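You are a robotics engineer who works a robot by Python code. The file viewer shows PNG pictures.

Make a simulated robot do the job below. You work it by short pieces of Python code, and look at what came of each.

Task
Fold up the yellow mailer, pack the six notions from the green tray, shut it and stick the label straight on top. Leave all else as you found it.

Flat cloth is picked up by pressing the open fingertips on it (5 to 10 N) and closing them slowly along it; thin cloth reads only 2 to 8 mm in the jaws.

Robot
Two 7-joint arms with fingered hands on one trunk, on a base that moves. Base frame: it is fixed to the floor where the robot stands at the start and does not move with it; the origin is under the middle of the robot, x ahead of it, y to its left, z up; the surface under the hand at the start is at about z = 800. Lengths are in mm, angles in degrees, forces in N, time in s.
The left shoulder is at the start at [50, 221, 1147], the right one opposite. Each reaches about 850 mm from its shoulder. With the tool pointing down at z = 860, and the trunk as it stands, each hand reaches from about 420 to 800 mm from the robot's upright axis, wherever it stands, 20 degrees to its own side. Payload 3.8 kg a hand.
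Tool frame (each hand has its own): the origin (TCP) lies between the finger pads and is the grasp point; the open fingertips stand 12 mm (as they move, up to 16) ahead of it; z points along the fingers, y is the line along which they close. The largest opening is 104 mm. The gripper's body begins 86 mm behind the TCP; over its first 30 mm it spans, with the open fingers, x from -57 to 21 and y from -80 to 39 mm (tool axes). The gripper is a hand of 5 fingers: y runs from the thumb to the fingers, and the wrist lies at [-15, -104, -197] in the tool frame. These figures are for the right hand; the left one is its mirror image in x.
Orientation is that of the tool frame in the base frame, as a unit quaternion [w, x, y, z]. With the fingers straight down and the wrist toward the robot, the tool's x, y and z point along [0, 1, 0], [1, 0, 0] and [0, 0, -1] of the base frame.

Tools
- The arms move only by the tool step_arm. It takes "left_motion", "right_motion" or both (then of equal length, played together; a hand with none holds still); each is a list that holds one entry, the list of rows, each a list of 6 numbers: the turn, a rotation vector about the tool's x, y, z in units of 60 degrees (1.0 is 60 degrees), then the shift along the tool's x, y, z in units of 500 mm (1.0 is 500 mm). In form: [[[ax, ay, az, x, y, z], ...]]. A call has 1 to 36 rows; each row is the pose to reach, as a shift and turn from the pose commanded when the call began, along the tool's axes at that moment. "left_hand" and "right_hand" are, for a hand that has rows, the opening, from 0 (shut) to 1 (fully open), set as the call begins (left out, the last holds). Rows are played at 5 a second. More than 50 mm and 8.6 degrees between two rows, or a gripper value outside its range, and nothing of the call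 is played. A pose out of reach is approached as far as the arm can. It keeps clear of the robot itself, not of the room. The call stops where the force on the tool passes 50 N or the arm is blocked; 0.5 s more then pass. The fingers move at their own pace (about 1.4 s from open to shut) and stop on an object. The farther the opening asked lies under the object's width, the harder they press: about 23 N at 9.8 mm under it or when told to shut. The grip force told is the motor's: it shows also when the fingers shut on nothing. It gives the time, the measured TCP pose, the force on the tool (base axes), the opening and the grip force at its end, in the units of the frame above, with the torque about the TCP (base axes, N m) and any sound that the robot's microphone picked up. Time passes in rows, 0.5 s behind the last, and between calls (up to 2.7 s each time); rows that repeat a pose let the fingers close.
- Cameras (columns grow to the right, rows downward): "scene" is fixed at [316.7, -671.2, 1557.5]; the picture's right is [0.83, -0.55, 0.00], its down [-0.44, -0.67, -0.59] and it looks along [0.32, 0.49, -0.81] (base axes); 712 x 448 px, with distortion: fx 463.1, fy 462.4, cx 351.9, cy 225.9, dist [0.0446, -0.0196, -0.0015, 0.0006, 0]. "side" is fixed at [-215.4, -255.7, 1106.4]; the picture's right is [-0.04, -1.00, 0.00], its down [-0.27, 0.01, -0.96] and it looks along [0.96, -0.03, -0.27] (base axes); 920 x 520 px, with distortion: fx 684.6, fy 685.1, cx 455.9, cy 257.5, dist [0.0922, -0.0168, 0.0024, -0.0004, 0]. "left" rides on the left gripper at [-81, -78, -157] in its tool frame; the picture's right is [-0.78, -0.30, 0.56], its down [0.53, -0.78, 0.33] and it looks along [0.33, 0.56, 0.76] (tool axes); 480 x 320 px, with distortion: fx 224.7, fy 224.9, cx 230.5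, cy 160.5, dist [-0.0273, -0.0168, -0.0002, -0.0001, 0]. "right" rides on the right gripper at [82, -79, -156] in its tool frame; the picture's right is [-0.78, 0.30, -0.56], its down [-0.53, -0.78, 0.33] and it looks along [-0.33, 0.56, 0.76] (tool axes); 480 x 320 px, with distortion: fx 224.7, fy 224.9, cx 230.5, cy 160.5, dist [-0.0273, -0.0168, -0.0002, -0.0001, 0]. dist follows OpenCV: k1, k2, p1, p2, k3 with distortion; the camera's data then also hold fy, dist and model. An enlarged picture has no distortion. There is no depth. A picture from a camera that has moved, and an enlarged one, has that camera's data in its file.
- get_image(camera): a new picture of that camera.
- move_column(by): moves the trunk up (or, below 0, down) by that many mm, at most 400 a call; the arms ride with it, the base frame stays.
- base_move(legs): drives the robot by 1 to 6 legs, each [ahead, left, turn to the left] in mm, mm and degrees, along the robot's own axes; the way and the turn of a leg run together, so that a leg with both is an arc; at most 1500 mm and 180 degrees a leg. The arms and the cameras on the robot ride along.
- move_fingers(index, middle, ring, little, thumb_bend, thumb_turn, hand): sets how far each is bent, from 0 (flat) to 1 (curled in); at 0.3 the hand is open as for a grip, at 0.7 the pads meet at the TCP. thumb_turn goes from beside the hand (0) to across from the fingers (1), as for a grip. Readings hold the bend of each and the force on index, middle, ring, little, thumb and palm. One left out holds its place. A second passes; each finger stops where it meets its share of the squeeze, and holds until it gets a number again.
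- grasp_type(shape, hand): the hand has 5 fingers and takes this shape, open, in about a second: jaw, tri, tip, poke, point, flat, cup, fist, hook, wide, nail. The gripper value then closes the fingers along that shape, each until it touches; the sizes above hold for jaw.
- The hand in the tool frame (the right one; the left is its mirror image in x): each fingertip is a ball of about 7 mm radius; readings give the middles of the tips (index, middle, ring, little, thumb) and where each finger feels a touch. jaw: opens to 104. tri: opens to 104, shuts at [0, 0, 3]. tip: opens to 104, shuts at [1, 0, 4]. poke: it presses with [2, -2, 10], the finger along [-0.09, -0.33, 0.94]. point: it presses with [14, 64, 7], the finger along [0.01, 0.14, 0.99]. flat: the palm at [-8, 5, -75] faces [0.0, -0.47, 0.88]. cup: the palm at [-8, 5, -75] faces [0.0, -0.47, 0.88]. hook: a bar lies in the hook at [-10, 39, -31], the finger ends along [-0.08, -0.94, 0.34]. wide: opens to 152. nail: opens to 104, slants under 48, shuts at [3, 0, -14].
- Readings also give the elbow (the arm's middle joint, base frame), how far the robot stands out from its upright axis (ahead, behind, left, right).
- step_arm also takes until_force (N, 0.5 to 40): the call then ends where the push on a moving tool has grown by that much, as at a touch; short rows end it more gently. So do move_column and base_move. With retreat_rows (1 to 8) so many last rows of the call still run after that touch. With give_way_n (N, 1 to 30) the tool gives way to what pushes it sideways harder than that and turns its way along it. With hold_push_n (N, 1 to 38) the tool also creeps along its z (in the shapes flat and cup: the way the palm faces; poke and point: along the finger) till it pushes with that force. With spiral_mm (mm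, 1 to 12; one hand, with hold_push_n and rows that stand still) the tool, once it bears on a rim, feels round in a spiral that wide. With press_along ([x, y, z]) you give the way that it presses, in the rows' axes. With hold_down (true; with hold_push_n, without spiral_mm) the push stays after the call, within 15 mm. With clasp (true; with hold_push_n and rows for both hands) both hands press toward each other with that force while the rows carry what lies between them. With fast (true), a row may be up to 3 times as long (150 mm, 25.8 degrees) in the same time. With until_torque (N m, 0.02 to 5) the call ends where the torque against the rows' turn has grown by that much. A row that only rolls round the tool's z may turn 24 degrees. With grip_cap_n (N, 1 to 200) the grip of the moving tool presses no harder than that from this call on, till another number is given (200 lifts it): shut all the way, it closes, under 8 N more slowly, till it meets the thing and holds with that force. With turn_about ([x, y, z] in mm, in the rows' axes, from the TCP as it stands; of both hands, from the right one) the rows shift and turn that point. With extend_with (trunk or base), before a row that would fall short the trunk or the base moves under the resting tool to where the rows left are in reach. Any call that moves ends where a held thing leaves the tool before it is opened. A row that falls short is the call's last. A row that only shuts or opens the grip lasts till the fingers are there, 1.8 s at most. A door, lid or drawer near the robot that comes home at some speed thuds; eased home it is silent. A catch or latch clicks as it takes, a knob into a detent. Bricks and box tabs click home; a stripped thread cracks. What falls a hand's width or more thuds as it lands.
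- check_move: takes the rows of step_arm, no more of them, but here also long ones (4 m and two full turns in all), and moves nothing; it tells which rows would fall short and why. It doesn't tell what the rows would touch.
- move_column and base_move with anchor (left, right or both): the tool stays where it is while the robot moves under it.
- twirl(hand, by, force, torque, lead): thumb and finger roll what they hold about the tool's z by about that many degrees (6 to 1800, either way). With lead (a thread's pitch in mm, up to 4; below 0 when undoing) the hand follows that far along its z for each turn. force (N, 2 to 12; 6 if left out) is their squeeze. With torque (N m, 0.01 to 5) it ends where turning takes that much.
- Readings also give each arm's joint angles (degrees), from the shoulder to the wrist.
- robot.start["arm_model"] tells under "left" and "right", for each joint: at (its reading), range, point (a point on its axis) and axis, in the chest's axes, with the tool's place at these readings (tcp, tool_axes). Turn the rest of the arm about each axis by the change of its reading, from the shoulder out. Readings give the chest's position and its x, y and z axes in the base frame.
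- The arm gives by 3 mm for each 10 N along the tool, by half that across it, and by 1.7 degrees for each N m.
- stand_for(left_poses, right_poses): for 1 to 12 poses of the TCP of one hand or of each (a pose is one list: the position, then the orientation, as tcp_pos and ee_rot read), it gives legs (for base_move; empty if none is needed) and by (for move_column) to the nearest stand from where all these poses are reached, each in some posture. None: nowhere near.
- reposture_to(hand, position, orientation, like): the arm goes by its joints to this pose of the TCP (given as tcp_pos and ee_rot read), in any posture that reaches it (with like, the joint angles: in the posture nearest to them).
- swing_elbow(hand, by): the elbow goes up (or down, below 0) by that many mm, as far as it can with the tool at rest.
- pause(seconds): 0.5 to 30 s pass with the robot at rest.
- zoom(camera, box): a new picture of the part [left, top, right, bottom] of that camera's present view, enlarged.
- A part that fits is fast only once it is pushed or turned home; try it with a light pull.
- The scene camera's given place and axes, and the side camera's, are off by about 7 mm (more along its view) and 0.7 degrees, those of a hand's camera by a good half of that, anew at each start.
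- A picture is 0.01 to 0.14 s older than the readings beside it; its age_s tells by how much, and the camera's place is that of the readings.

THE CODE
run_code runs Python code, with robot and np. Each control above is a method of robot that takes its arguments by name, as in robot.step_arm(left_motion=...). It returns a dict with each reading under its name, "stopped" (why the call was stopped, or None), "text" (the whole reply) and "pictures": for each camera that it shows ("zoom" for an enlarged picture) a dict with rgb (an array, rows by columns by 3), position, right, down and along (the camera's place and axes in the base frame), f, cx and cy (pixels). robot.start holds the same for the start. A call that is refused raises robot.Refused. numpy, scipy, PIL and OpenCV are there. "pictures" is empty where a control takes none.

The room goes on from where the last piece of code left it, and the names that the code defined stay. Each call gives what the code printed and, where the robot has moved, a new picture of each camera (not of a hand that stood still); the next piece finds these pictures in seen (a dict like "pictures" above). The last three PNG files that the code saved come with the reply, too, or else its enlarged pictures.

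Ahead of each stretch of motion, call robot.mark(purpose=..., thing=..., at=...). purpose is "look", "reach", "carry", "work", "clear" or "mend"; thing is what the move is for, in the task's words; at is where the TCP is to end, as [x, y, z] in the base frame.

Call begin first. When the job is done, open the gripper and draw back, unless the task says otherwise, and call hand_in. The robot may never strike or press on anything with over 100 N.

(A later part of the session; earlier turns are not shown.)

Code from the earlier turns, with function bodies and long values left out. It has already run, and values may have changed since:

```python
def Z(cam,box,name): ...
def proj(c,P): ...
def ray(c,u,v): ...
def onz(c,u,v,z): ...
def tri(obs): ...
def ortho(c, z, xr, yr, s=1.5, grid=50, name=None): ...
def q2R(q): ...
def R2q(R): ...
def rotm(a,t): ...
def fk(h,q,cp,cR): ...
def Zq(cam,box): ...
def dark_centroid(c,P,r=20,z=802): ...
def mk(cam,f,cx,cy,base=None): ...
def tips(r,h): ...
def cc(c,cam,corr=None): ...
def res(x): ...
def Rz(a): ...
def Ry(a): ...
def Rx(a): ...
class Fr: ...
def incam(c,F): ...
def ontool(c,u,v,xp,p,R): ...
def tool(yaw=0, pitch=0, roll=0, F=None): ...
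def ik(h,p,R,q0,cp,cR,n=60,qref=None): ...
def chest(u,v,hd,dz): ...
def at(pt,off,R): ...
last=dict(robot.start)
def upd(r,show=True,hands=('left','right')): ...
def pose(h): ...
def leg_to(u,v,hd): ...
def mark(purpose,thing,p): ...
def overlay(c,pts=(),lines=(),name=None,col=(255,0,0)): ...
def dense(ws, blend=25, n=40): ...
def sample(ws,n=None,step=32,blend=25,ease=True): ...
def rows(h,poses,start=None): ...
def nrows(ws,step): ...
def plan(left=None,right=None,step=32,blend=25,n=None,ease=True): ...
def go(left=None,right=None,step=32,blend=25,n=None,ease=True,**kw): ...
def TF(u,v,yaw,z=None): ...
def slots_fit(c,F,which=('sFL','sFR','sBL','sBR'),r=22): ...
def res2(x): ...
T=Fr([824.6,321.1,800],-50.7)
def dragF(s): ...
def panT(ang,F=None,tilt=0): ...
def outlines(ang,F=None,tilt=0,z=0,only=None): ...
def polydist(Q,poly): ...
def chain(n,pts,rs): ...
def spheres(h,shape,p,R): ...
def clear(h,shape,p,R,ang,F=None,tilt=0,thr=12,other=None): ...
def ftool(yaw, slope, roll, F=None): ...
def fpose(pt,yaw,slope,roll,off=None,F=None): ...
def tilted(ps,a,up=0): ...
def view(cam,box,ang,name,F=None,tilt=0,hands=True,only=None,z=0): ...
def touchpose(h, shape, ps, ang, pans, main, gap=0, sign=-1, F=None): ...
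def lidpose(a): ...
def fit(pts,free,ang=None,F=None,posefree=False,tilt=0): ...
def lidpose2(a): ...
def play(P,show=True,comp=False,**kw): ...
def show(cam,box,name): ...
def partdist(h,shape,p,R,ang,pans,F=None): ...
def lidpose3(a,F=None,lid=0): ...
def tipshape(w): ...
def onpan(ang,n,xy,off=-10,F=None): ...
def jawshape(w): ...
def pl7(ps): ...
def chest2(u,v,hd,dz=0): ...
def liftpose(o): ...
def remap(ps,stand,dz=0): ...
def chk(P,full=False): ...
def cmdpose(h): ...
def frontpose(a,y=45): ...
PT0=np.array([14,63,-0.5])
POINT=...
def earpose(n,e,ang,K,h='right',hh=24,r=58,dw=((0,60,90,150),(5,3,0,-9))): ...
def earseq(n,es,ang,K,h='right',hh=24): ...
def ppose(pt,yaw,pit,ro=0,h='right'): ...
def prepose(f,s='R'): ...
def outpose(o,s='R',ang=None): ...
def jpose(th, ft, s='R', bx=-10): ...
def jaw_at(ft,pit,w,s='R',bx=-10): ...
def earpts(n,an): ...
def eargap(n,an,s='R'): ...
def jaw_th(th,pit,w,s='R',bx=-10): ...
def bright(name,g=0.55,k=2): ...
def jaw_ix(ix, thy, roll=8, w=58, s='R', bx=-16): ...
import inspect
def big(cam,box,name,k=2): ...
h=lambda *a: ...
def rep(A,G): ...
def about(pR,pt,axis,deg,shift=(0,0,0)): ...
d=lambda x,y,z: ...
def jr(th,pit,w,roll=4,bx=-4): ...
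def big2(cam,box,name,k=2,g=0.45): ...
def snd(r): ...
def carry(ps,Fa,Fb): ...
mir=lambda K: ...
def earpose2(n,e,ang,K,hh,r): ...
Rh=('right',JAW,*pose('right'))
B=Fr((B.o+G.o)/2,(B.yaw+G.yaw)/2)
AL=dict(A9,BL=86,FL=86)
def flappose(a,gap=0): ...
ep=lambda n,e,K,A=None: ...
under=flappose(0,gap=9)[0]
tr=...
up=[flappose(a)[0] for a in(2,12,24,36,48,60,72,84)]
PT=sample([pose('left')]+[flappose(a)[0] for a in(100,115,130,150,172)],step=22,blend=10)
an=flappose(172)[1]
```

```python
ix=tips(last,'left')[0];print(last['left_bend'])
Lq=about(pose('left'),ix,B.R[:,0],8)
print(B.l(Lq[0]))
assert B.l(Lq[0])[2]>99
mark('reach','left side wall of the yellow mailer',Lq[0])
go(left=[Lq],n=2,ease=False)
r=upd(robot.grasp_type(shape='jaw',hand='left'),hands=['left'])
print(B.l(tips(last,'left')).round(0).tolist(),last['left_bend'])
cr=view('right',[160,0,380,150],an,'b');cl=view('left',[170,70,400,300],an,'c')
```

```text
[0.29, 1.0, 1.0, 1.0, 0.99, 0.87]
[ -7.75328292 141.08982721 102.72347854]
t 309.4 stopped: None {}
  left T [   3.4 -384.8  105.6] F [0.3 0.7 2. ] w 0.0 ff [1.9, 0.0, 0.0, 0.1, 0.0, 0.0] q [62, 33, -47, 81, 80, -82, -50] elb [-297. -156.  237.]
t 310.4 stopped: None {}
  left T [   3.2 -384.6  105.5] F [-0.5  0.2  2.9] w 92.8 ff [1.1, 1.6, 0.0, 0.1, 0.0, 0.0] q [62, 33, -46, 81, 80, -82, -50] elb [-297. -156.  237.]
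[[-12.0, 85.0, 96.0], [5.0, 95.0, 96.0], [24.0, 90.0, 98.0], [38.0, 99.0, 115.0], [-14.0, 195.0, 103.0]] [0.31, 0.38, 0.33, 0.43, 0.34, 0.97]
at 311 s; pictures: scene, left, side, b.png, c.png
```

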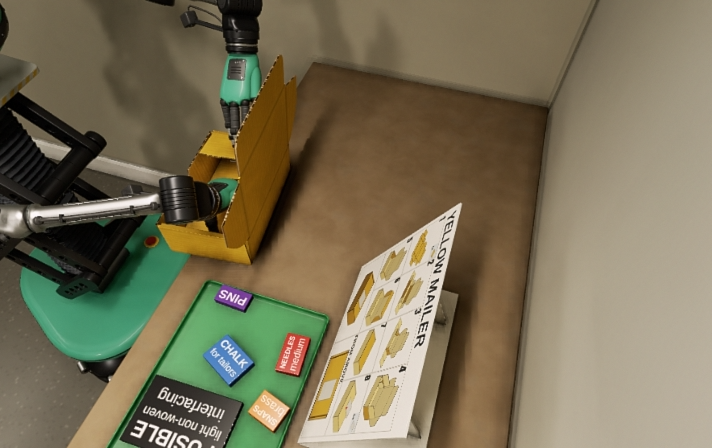

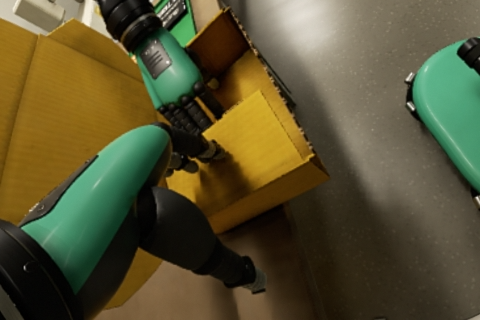

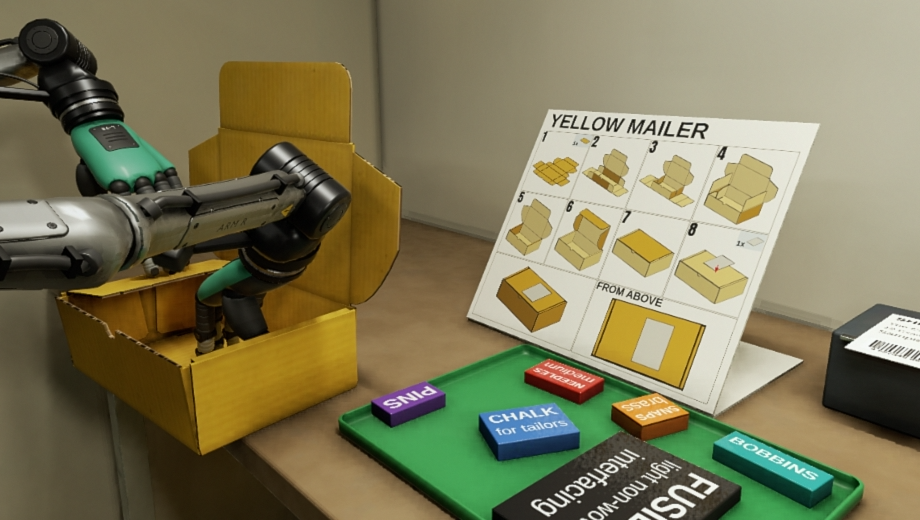

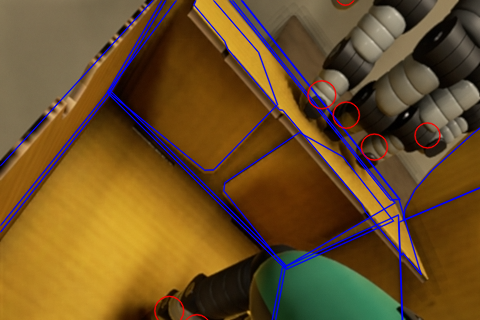

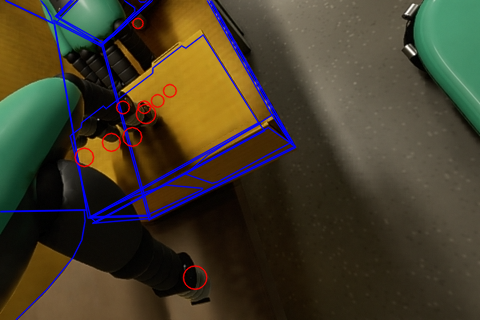

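```python
def jlR(pit,roll): return B.R@Ry(-roll)@B.R.T@tool(-90,pit,0,F=B)
def jl_ix(ix,pit,w,roll=5,bx=-8):
    R=jlR(pit,roll);return B.w([bx,*ix])-R@np.array([-6,w/2+7,3.5]),R
def jl(th,pit,w,roll=4,bx=0):
    R=jlR(pit,roll);return B.w([bx,*th])-R@np.array([0,-(w/2+7),3.]),R
Ls=[jl_ix(i,p,w,bx=bx) for i,p,w,bx in zip([(83,90),(79,82),(75,73),(72,64),(71,57),(71,52)],[-1,3,6,8,8,6],[90,80,70,62,57,57],[-11,-10,-9,-8,-8,-8])]
Ls[0]=sample([pose('left'),Ls[1]],n=2,ease=False)[0]
for L,w in zip(Ls,[90,80,70,62,57,57]):
    q=B.l(L[0]+L[1]@[-6,w/2+7,3.5]);psi=90+np.degrees(np.arctan2(79-q[2],122-q[1])+np.arcsin(8.5/np.hypot(79-q[2],122-q[1])))
    print(q.round(0),round(psi),clear('left',jawshape(w),*L,dict(AL,OL=90,SL=70,IL=psi-70,FL=90,BL=90),thr=12,other=Rh))
mark('work','left side wall of the yellow mailer',Ls[-1][0])
r=play({'left':Ls},left_hand=57/104)
print(B.l(tips(last,'left')).round(0).tolist())
cr=big('right',[160,0,380,150],'b');cl=big('left',[170,100,370,260],'c')
```

```text
[-10.  82.  89.] 88 {'IL': (-1.4, 'index')}
[-10.  79.  82.] 97 {'IL': (-1.3, 'index')}
[-9. 75. 73.] 108 {'IL': (-1.2, 'index')}
[-8. 72. 64.] 116 {'OL': (7.9, 'thumb'), 'SL': (8.8, 'thumb'), 'IL': (-1.1, 'index'), 'HAND': (28.1, 'middle', 'middle')}
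[-8. 71. 57.] 122 {'FL': (7.7, 'thumb'), 'BL': (9.3, 'thumb'), 'OL': (2.7, 'thumb'), 'SL': (3.9, 'thumb'), 'IL': (-1.0, 'index'), 'HAND': (23.3, 'middle', 'middle')}
[-8. 71. 52.] 126 {'FL': (7.2, 'thumb'), 'BL': (9.5, 'thumb'), 'OL': (2.1, 'thumb'), 'SL': (3.3, 'thumb'), 'IL': (-1.0, 'index'), 'HAND': (20.8, 'middle', 'middle')}
t 312.9 stopped: None {}
  left T [  13.2 -418.5   55.7] F [-0.1  1.3  2.6] w 56.8 ff [1.8, 0.2, 0.0, 0.0, 0.0, 0.0] q [55, 28, -44, 75, 85, -74, -64] elb [-306. -175.  208.]
[[-8.0, 72.0, 53.0], [10.0, 71.0, 54.0], [25.0, 71.0, 59.0], [39.0, 72.0, 72.0], [-2.0, 143.0, 46.0]]
at 314 s; pictures: scene, left, side, b.png, c.png
```

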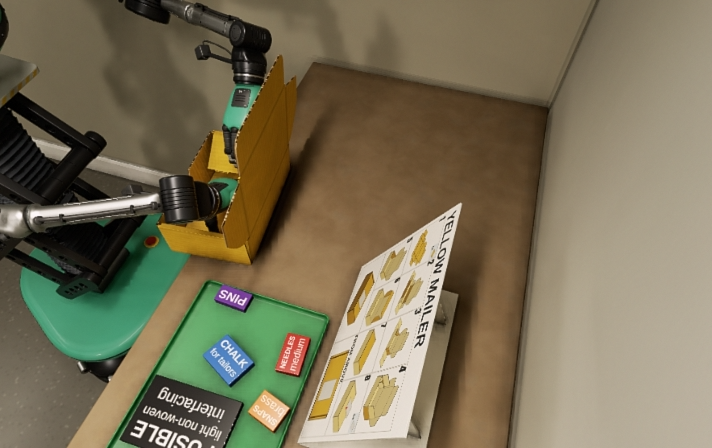

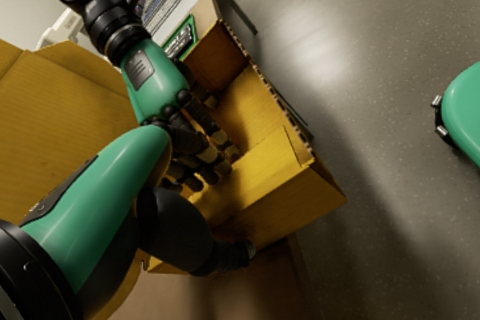

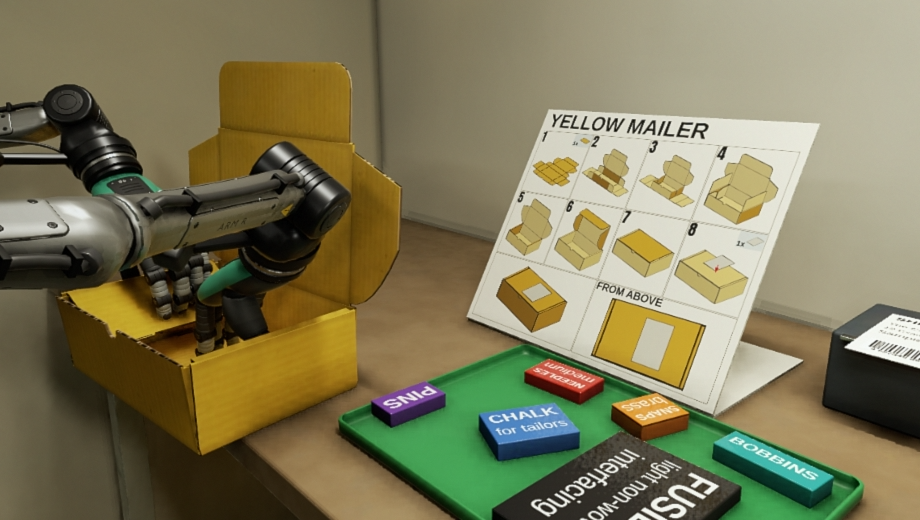

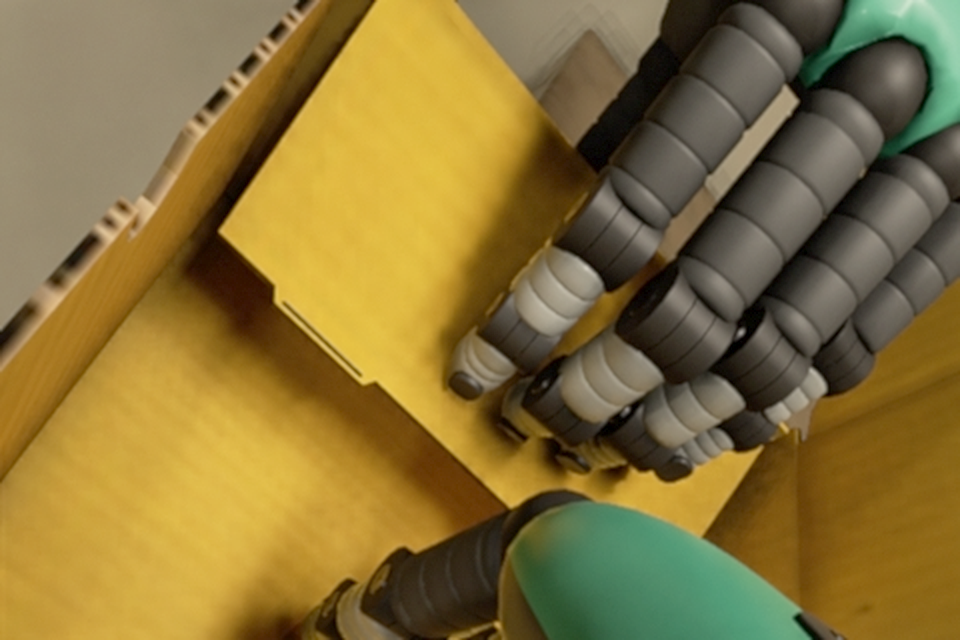

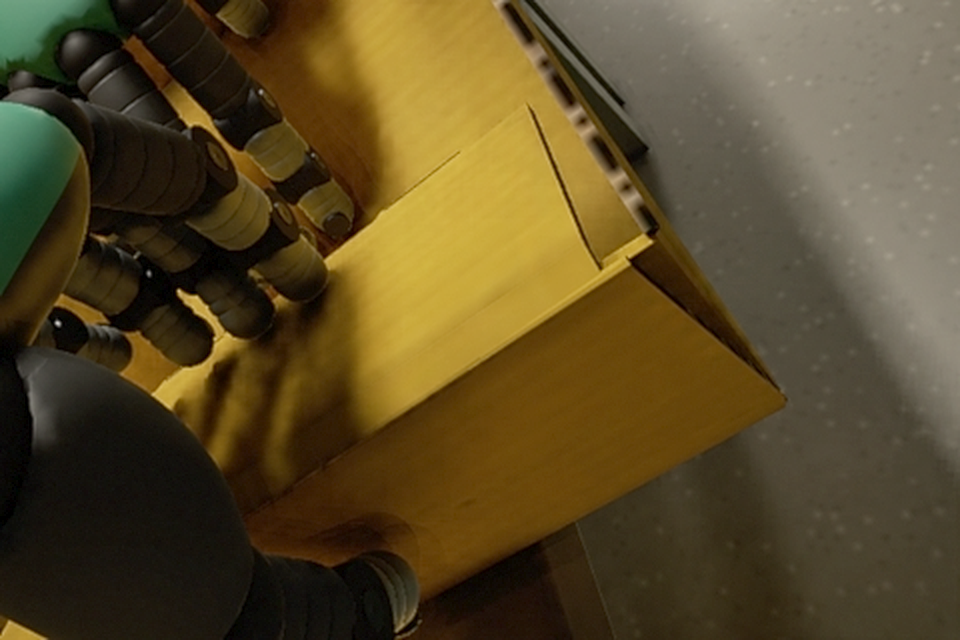

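```python
def jt(y,z,pit,roll=3,bx=0): return B.w([bx,y,z]),jlR(pit,roll)
Ls=[jt(*a) for a in[(112,47,4),(118,40,1),(123,34,-2),(126,29,-4),(127,27,-4),(127,27,-4),(127,27,-2),(127,27,1),(127,27.5,4),(127,28,7),(127,28,10),(127,28.5,12),(127,28.5,13)]]
print(clear('left',jawshape(10),*Ls[5],dict(AL,OL=90,SL=75,IL=105,FL=90,BL=90),thr=15),clear('left',jawshape(10),*Ls[-1],dict(AL,OL=90,SL=75,IL=105,FL=90,BL=90),thr=15))
mark('work','tabs of the left side wall',Ls[-1][0])
r=play({'left':Ls},left_hand=0);print(snd(r))
print(B.l(tips(last,'left')).round(0).tolist(),last['left_grasp_force'],last['left_touch'],last['right_ft_force'])
cr=big2('right',[185,15,325,135],'b',g=0.7)
```

```text
{'base': (14.9, 'index'), 'FL': (1.2, 'index'), 'BL': (1.2, 'middle'), 'OL': (0.6, 'thumb'), 'SL': (7.5, 'thumb'), 'IL': (-2.1, 'middle')} {'FL': (2.0, 'index'), 'BL': (-1.7, 'little'), 'OL': (-0.4, 'thumb'), 'SL': (-0.6, 'little'), 'IL': (-4.9, 'little')}
t 317.0 stopped: None {}
  left T [  14.5 -399.1   30.7] F [-0.6 -1.2  0.7] w 40.0 ff [0.5, 0.2, 0.9, 0.0, 0.5, 0.0] q [52, 29, -41, 68, 92, -72, -73] elb [-314. -173.  200.]
[]
[[-5.0, 90.0, 31.0], [13.0, 90.0, 32.0], [28.0, 94.0, 37.0], [43.0, 100.0, 49.0], [1.0, 141.0, 21.0]] 10.9 [[-5.8, 30.8, 5.2], None, [27.1, 27.9, 2.3], None, [-0.7, -9.0, 3.4]] [-3.0, -0.6, 21.7]
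at 317 s; pictures: scene, left, side, b.png
```

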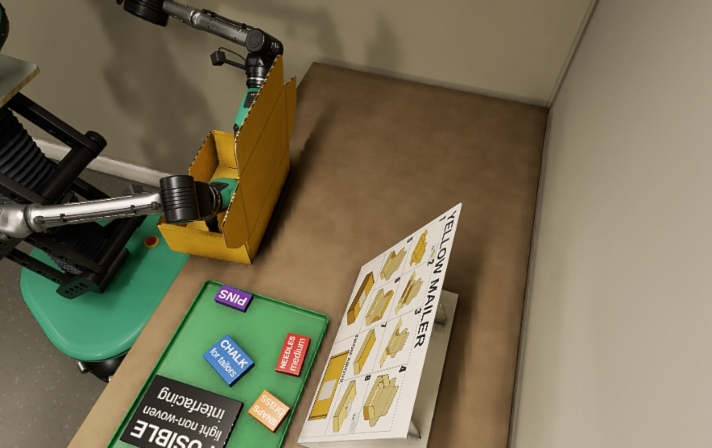

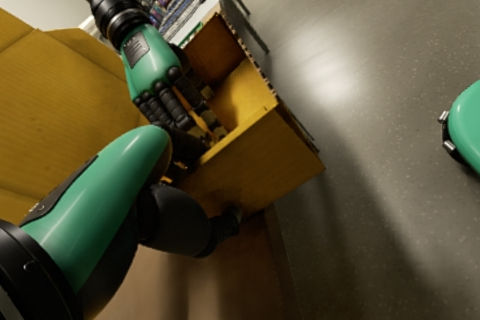

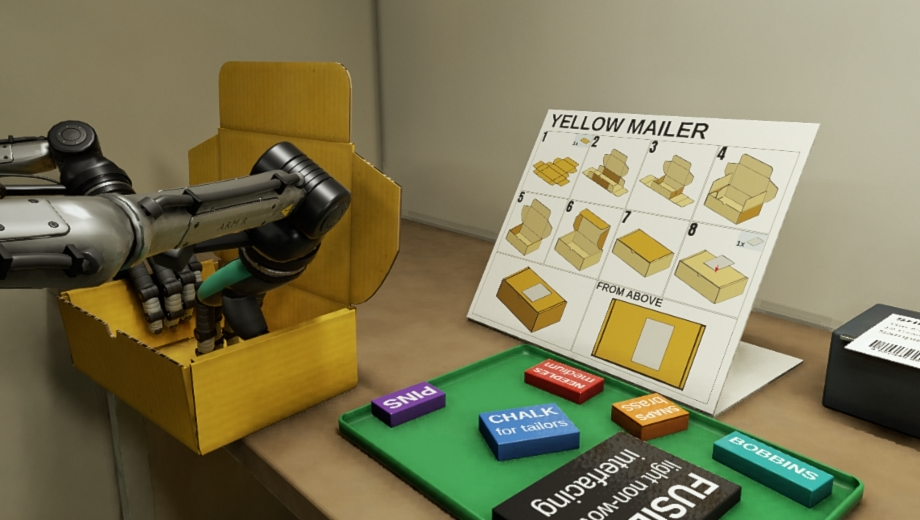

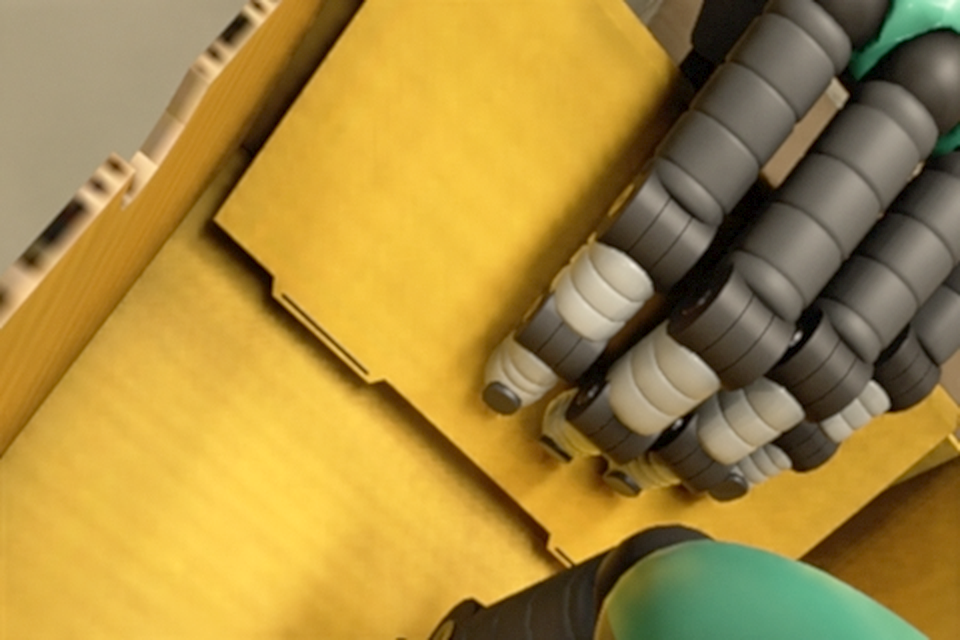

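```python
Ls=[jt(*a) for a in[(127.5,28,10),(128,28,6),(128.5,28,2),(129,27,-2),(129,27,-5),(129,27,-5)]]
mark('work','tabs of the left side wall',Ls[-1][0])
r=play({'left':Ls});print(snd(r))
print(B.l(tips(last,'left')).round(0).tolist(),last['left_grasp_force'],last['left_touch'],last['right_ft_force'])
cr=big2('right',[185,15,325,135],'b',g=0.7)
```

```text
t 319.1 stopped: None {}
  left T [  12.2 -397.    30.8] F [0.6 1.3 1.2] w 25.5 ff [13.3, 5.4, 1.7, 0.0, 17.9, 0.1] q [59, 28, -50, 72, 79, -76, -60] elb [-296. -179.  218.]
[]
[[-6.0, 105.0, 22.0], [12.0, 104.0, 25.0], [27.0, 105.0, 28.0], [41.0, 96.0, 40.0], [-1.0, 138.0, 27.0]] 22.9 [[-6.4, 20.0, 4.0], [11.2, 19.8, 3.9], [26.6, 18.5, 0.8], None, [-0.1, -5.0, 1.4]] [-3.1, -0.9, 22.7]
at 319 s; pictures: scene, left, side, b.png
```

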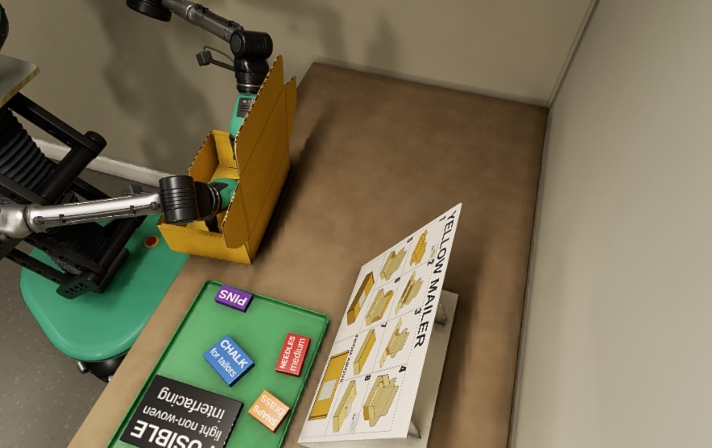

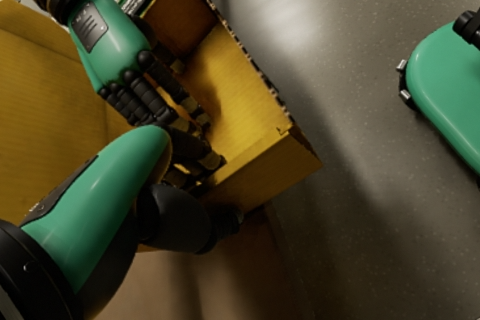

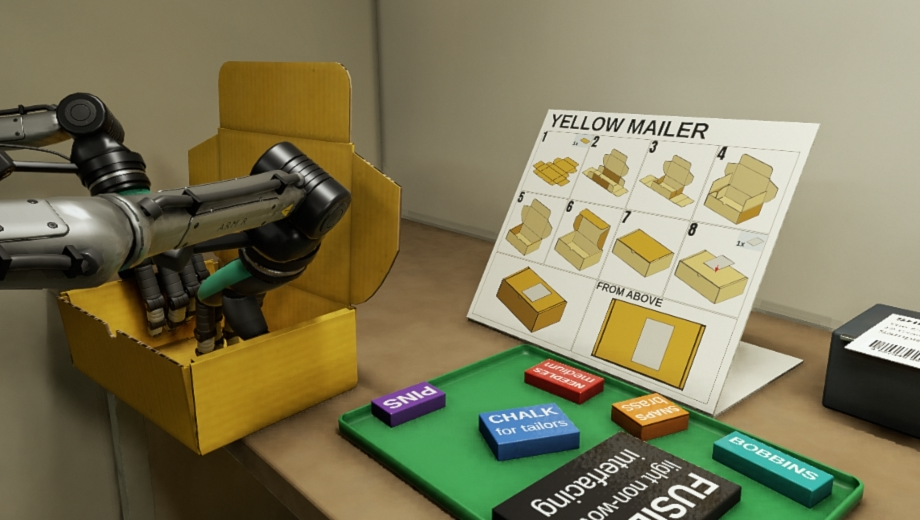

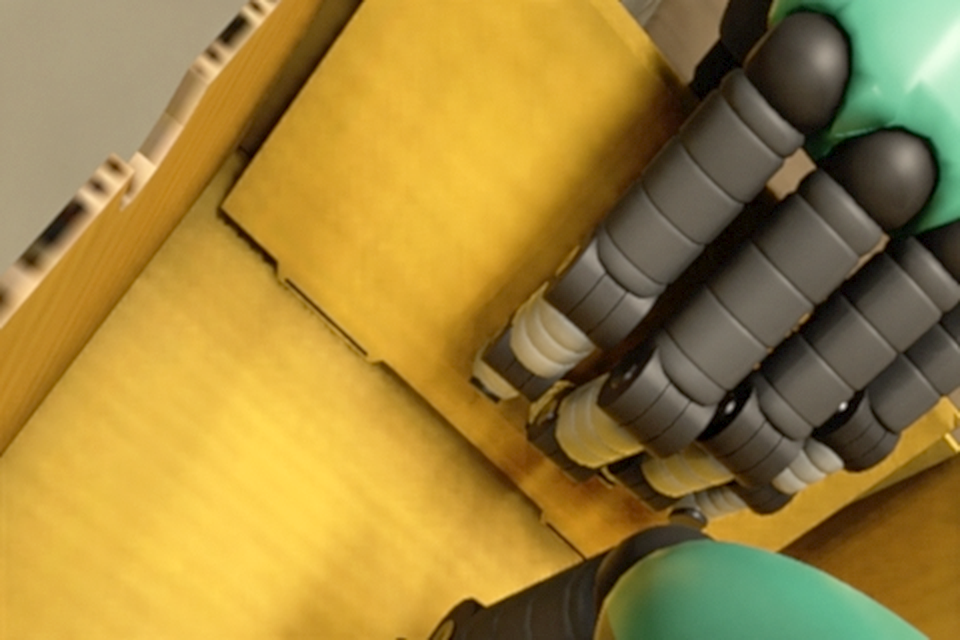

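```python
pc=pose('left');th=pc[0]+pc[1]@np.array([0,-5,2.])
Ls=[about(pc,th,B.R[:,0],a,d(0,y,z)) for a,y,z in [(-4,0,0.3),(-8,0,0.6),(-12,0,1),(-15,0,1.3),(-18,0,1.6),(-19,0,2),(-19,0,2)]]
print(B.l(Ls[-1][0]+Ls[-1][1]@[0,20,3])[2]-B.l(pc[0]+pc[1]@[0,20,3])[2])
mark('work','tabs of the left side wall',Ls[-1][0])
r=play({'left':Ls});print(snd(r))
print(B.l(tips(last,'left')).round(0).tolist(),last['left_grasp_force'],last['left_touch'],last['right_ft_force'])
cr=big2('right',[195,35,305,115],'b',g=0.7)
```

```text
10.248537972909617
t 321.5 stopped: None {}
  left T [  12.  -390.3   28.4] F [ 0.2  8.2 -6. ] w 18.6 ff [5.5, 1.7, 1.4, 0.0, 16.6, 0.0] q [51, 30, -40, 68, 93, -73, -74] elb [-318. -170.  197.]
[]
[[-6.0, 115.0, 27.0], [11.0, 115.0, 27.0], [28.0, 114.0, 32.0], [42.0, 108.0, 47.0], [0.0, 139.0, 23.0]] 23.2 [[-5.9, 14.8, 2.6], [10.7, 16.2, 2.0], [27.1, 16.2, -1.1], None, [-0.2, 0.2, 1.9]] [-4.7, -1.8, 22.8]
at 322 s; pictures: scene, left, side, b.png
```

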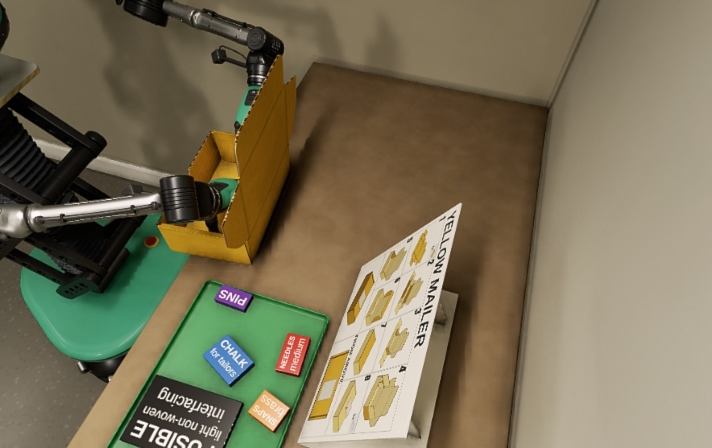

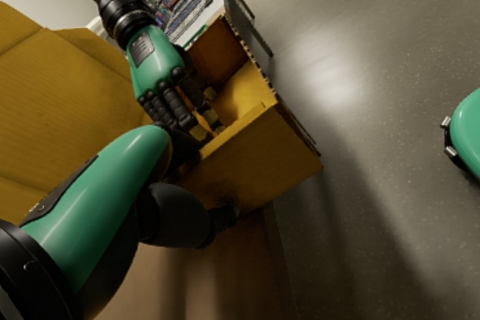

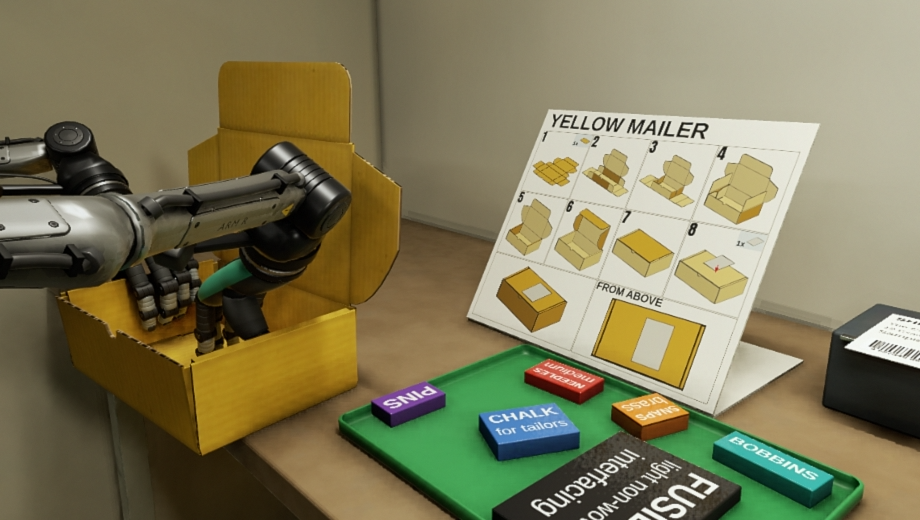

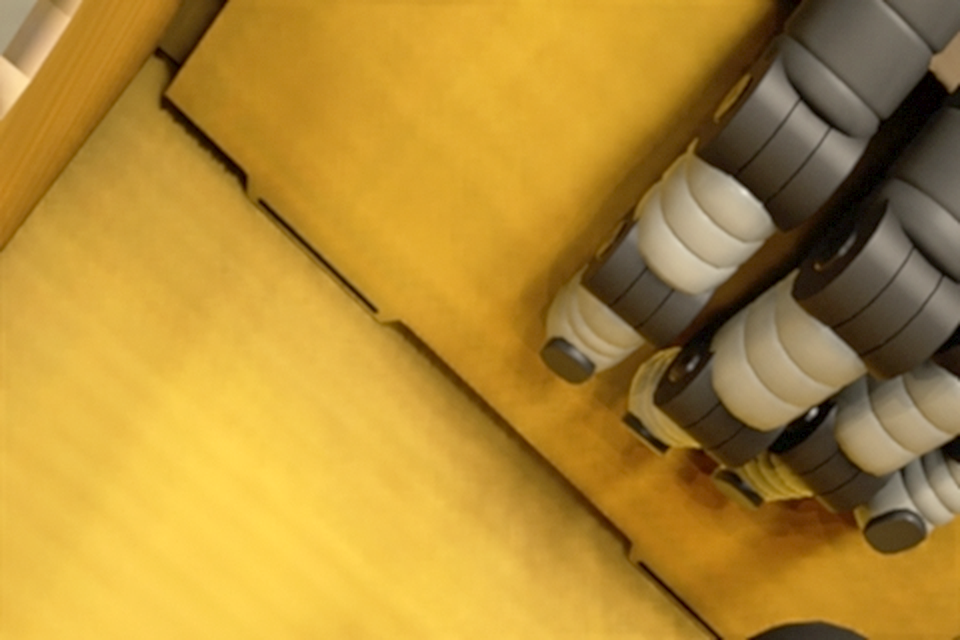

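```python
pc=cmdpose('left')
Ls=[(pc[0]+d(0,y,z),pc[1]) for y,z in [(4,0),(8,0),(11,0),(12,0),(12,0)]]
mark('work','tabs of the left side wall',Ls[-1][0])
r=play({'left':Ls},comp=True);print(snd(r))
print(B.l(tips(last,'left')).round(0).tolist(),last['left_grasp_force'],last['left_touch'],last['right_ft_force'])
cr=big2('right',[195,35,305,115],'b',g=0.7)
```

```text
t 323.5 stopped: None {}
  left T [  10.5 -385.2   29.7] F [ 1.6 -4.3 -7.1] w 12.1 ff [10.5, 4.9, 3.2, 0.0, 14.1, 0.1] q [51, 30, -39, 69, 93, -74, -74] elb [-318. -165.  199.]
[]
[[-8.0, 121.0, 27.0], [10.0, 120.0, 29.0], [25.0, 121.0, 33.0], [41.0, 113.0, 48.0], [-2.0, 139.0, 26.0]] 23.0 [[-5.5, 15.1, 3.2], [10.8, 14.9, 2.9], [26.9, 16.6, -1.2], None, [0.1, 5.0, 2.6]] [-2.6, 1.5, 22.5]
at 324 s; pictures: scene, left, side, b.png
```

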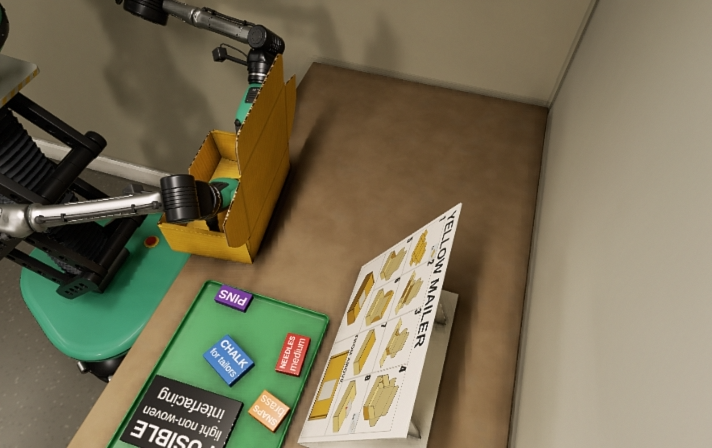

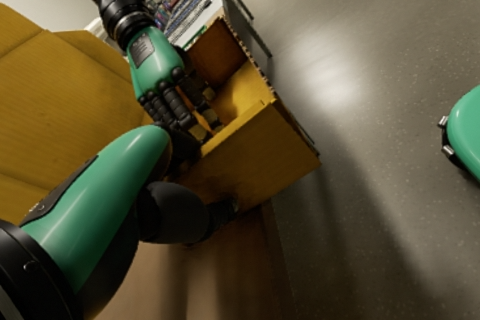

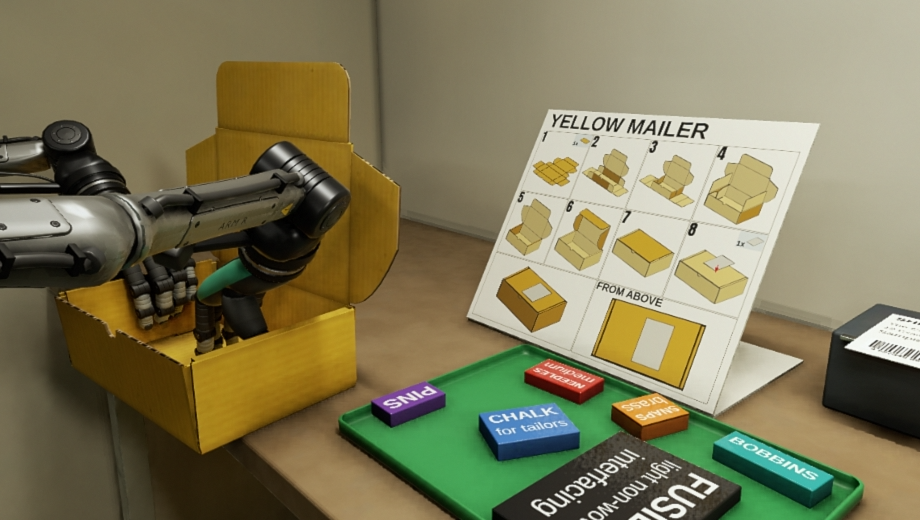

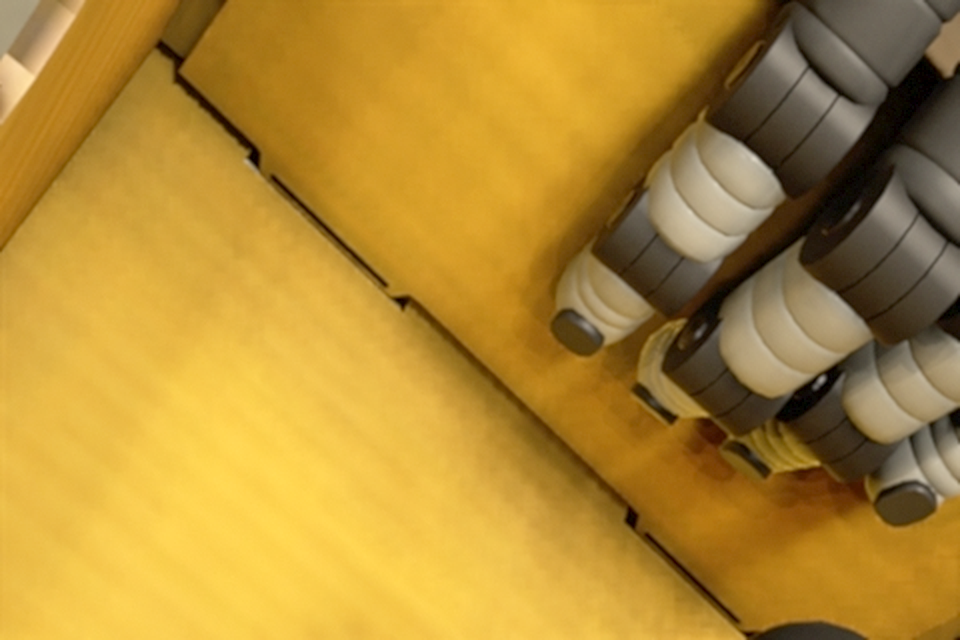

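```python
pc=cmdpose('left');th=pc[0]+pc[1]@np.array([0,7,2.])
Ls=[about(pc,th,B.R[:,0],a,d(0,y,z)) for a,y,z in [(5,0,-2),(10,-0.5,-4.5),(15,-1,-7),(19,-1.5,-10),(20,-1.5,-14),(20,-1.5,-18),(20,-1.5,-22),(20,-1.5,-25)]]
mark('work','tabs of the left side wall',Ls[-1][0])
r=play({'left':Ls},comp=True,until_force=36);print(snd(r))
print(B.l(tips(last,'left')).round(0).tolist(),last['left_grasp_force'],last['left_touch'],last['right_ft_force'])
cr=big2('right',[195,35,305,115],'b',g=0.7)
```

```text
t 326.1 stopped: None {'heard': 'click, click'}
  left T [  11.2 -387.2   28.2] F [-5.4  3.8 31.2] w 12.3 ff [13.2, 6.4, 2.3, 0.0, 26.0, 0.1] q [59, 29, -51, 71, 80, -76, -61] elb [-294. -174.  220.]
['heard: click, click']
[[-7.0, 121.0, 20.0], [10.0, 121.0, 22.0], [27.0, 121.0, 26.0], [41.0, 105.0, 38.0], [-2.0, 138.0, 23.0]] 22.8 [[-6.7, 13.7, 3.6], [10.8, 13.8, 1.5], [26.3, 12.9, 0.0], None, [-0.8, 3.6, 1.2]] [3.0, -1.7, 20.6]
at 326 s; pictures: scene, left, side, b.png
```

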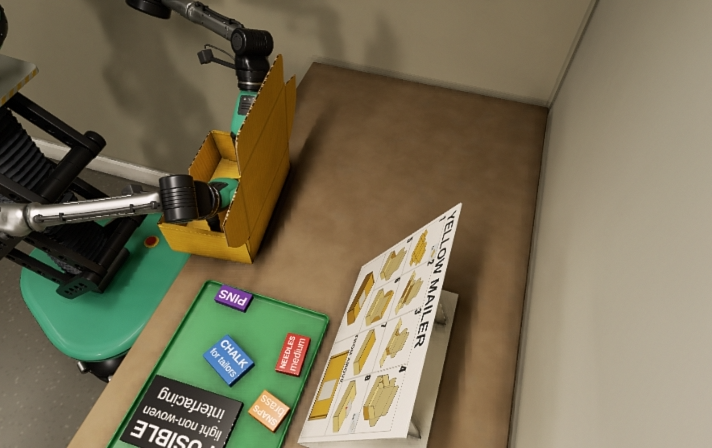

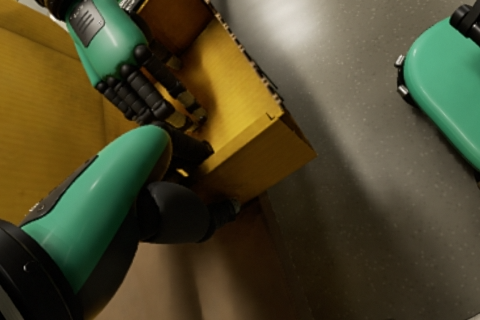

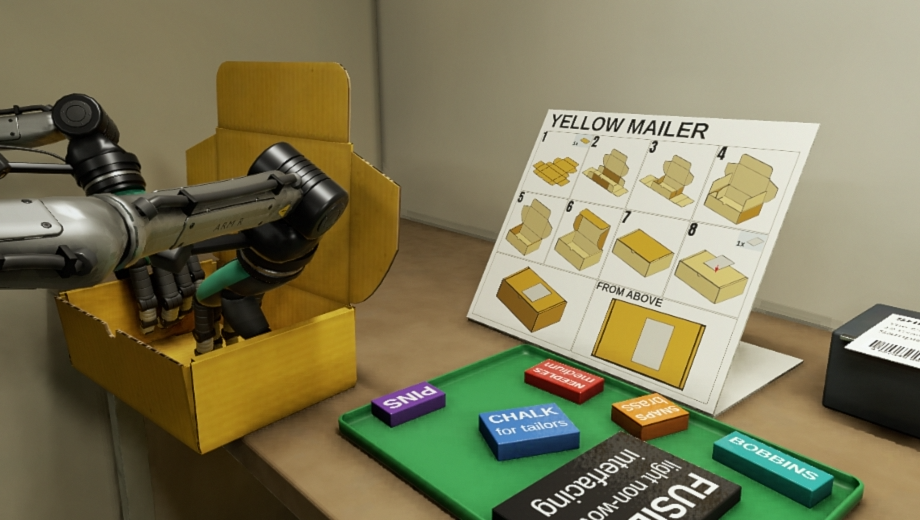

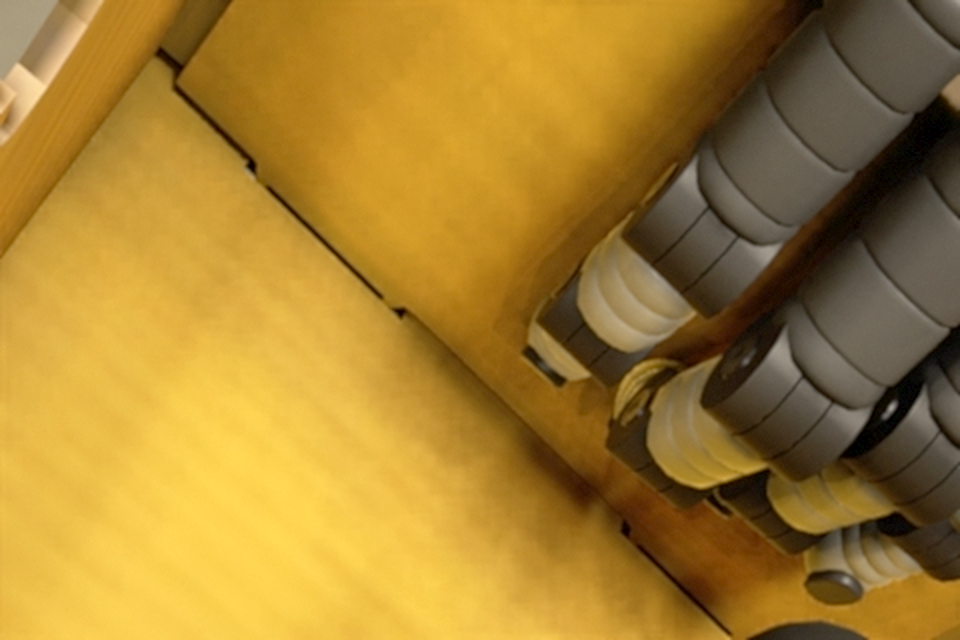

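```python
ta=show('scene',[100,270,340,448],'a');tb=show('side',[330,330,640,520],'b');tc=show('side',[560,330,880,520],'c')
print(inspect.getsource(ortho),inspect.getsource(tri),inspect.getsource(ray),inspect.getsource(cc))
```

```text
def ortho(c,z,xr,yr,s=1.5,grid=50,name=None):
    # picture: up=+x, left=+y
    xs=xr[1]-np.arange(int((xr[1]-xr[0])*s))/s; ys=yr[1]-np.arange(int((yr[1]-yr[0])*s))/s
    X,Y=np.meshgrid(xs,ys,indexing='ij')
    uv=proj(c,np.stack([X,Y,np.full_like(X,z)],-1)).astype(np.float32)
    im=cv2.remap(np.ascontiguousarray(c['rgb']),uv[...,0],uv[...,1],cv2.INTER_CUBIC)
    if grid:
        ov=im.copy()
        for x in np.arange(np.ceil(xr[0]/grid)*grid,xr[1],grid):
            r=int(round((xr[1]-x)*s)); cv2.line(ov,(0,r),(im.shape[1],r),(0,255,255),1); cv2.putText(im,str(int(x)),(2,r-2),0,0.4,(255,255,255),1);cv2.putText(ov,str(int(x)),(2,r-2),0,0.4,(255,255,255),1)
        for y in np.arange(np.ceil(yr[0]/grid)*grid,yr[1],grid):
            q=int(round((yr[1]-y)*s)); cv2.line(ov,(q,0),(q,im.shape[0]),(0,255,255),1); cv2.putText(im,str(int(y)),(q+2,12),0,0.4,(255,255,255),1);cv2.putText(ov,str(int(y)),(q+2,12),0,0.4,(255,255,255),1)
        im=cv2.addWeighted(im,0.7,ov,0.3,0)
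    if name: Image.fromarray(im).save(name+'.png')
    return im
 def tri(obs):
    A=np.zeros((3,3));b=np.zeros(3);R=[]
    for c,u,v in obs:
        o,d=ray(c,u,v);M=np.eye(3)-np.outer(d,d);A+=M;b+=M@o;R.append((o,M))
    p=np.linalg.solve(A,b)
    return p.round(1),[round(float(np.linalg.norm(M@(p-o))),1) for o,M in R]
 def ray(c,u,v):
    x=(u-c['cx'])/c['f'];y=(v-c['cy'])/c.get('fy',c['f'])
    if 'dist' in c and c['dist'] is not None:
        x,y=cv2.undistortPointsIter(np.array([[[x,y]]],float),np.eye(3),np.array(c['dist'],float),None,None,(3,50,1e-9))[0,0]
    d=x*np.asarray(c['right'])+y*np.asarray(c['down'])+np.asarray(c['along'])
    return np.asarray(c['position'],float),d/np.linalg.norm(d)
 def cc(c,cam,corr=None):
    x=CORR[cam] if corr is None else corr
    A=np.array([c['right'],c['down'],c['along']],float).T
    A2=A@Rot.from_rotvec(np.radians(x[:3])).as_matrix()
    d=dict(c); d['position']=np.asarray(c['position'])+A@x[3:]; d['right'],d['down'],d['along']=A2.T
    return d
at 329 s; pictures: a.png, b.png, c.png
```

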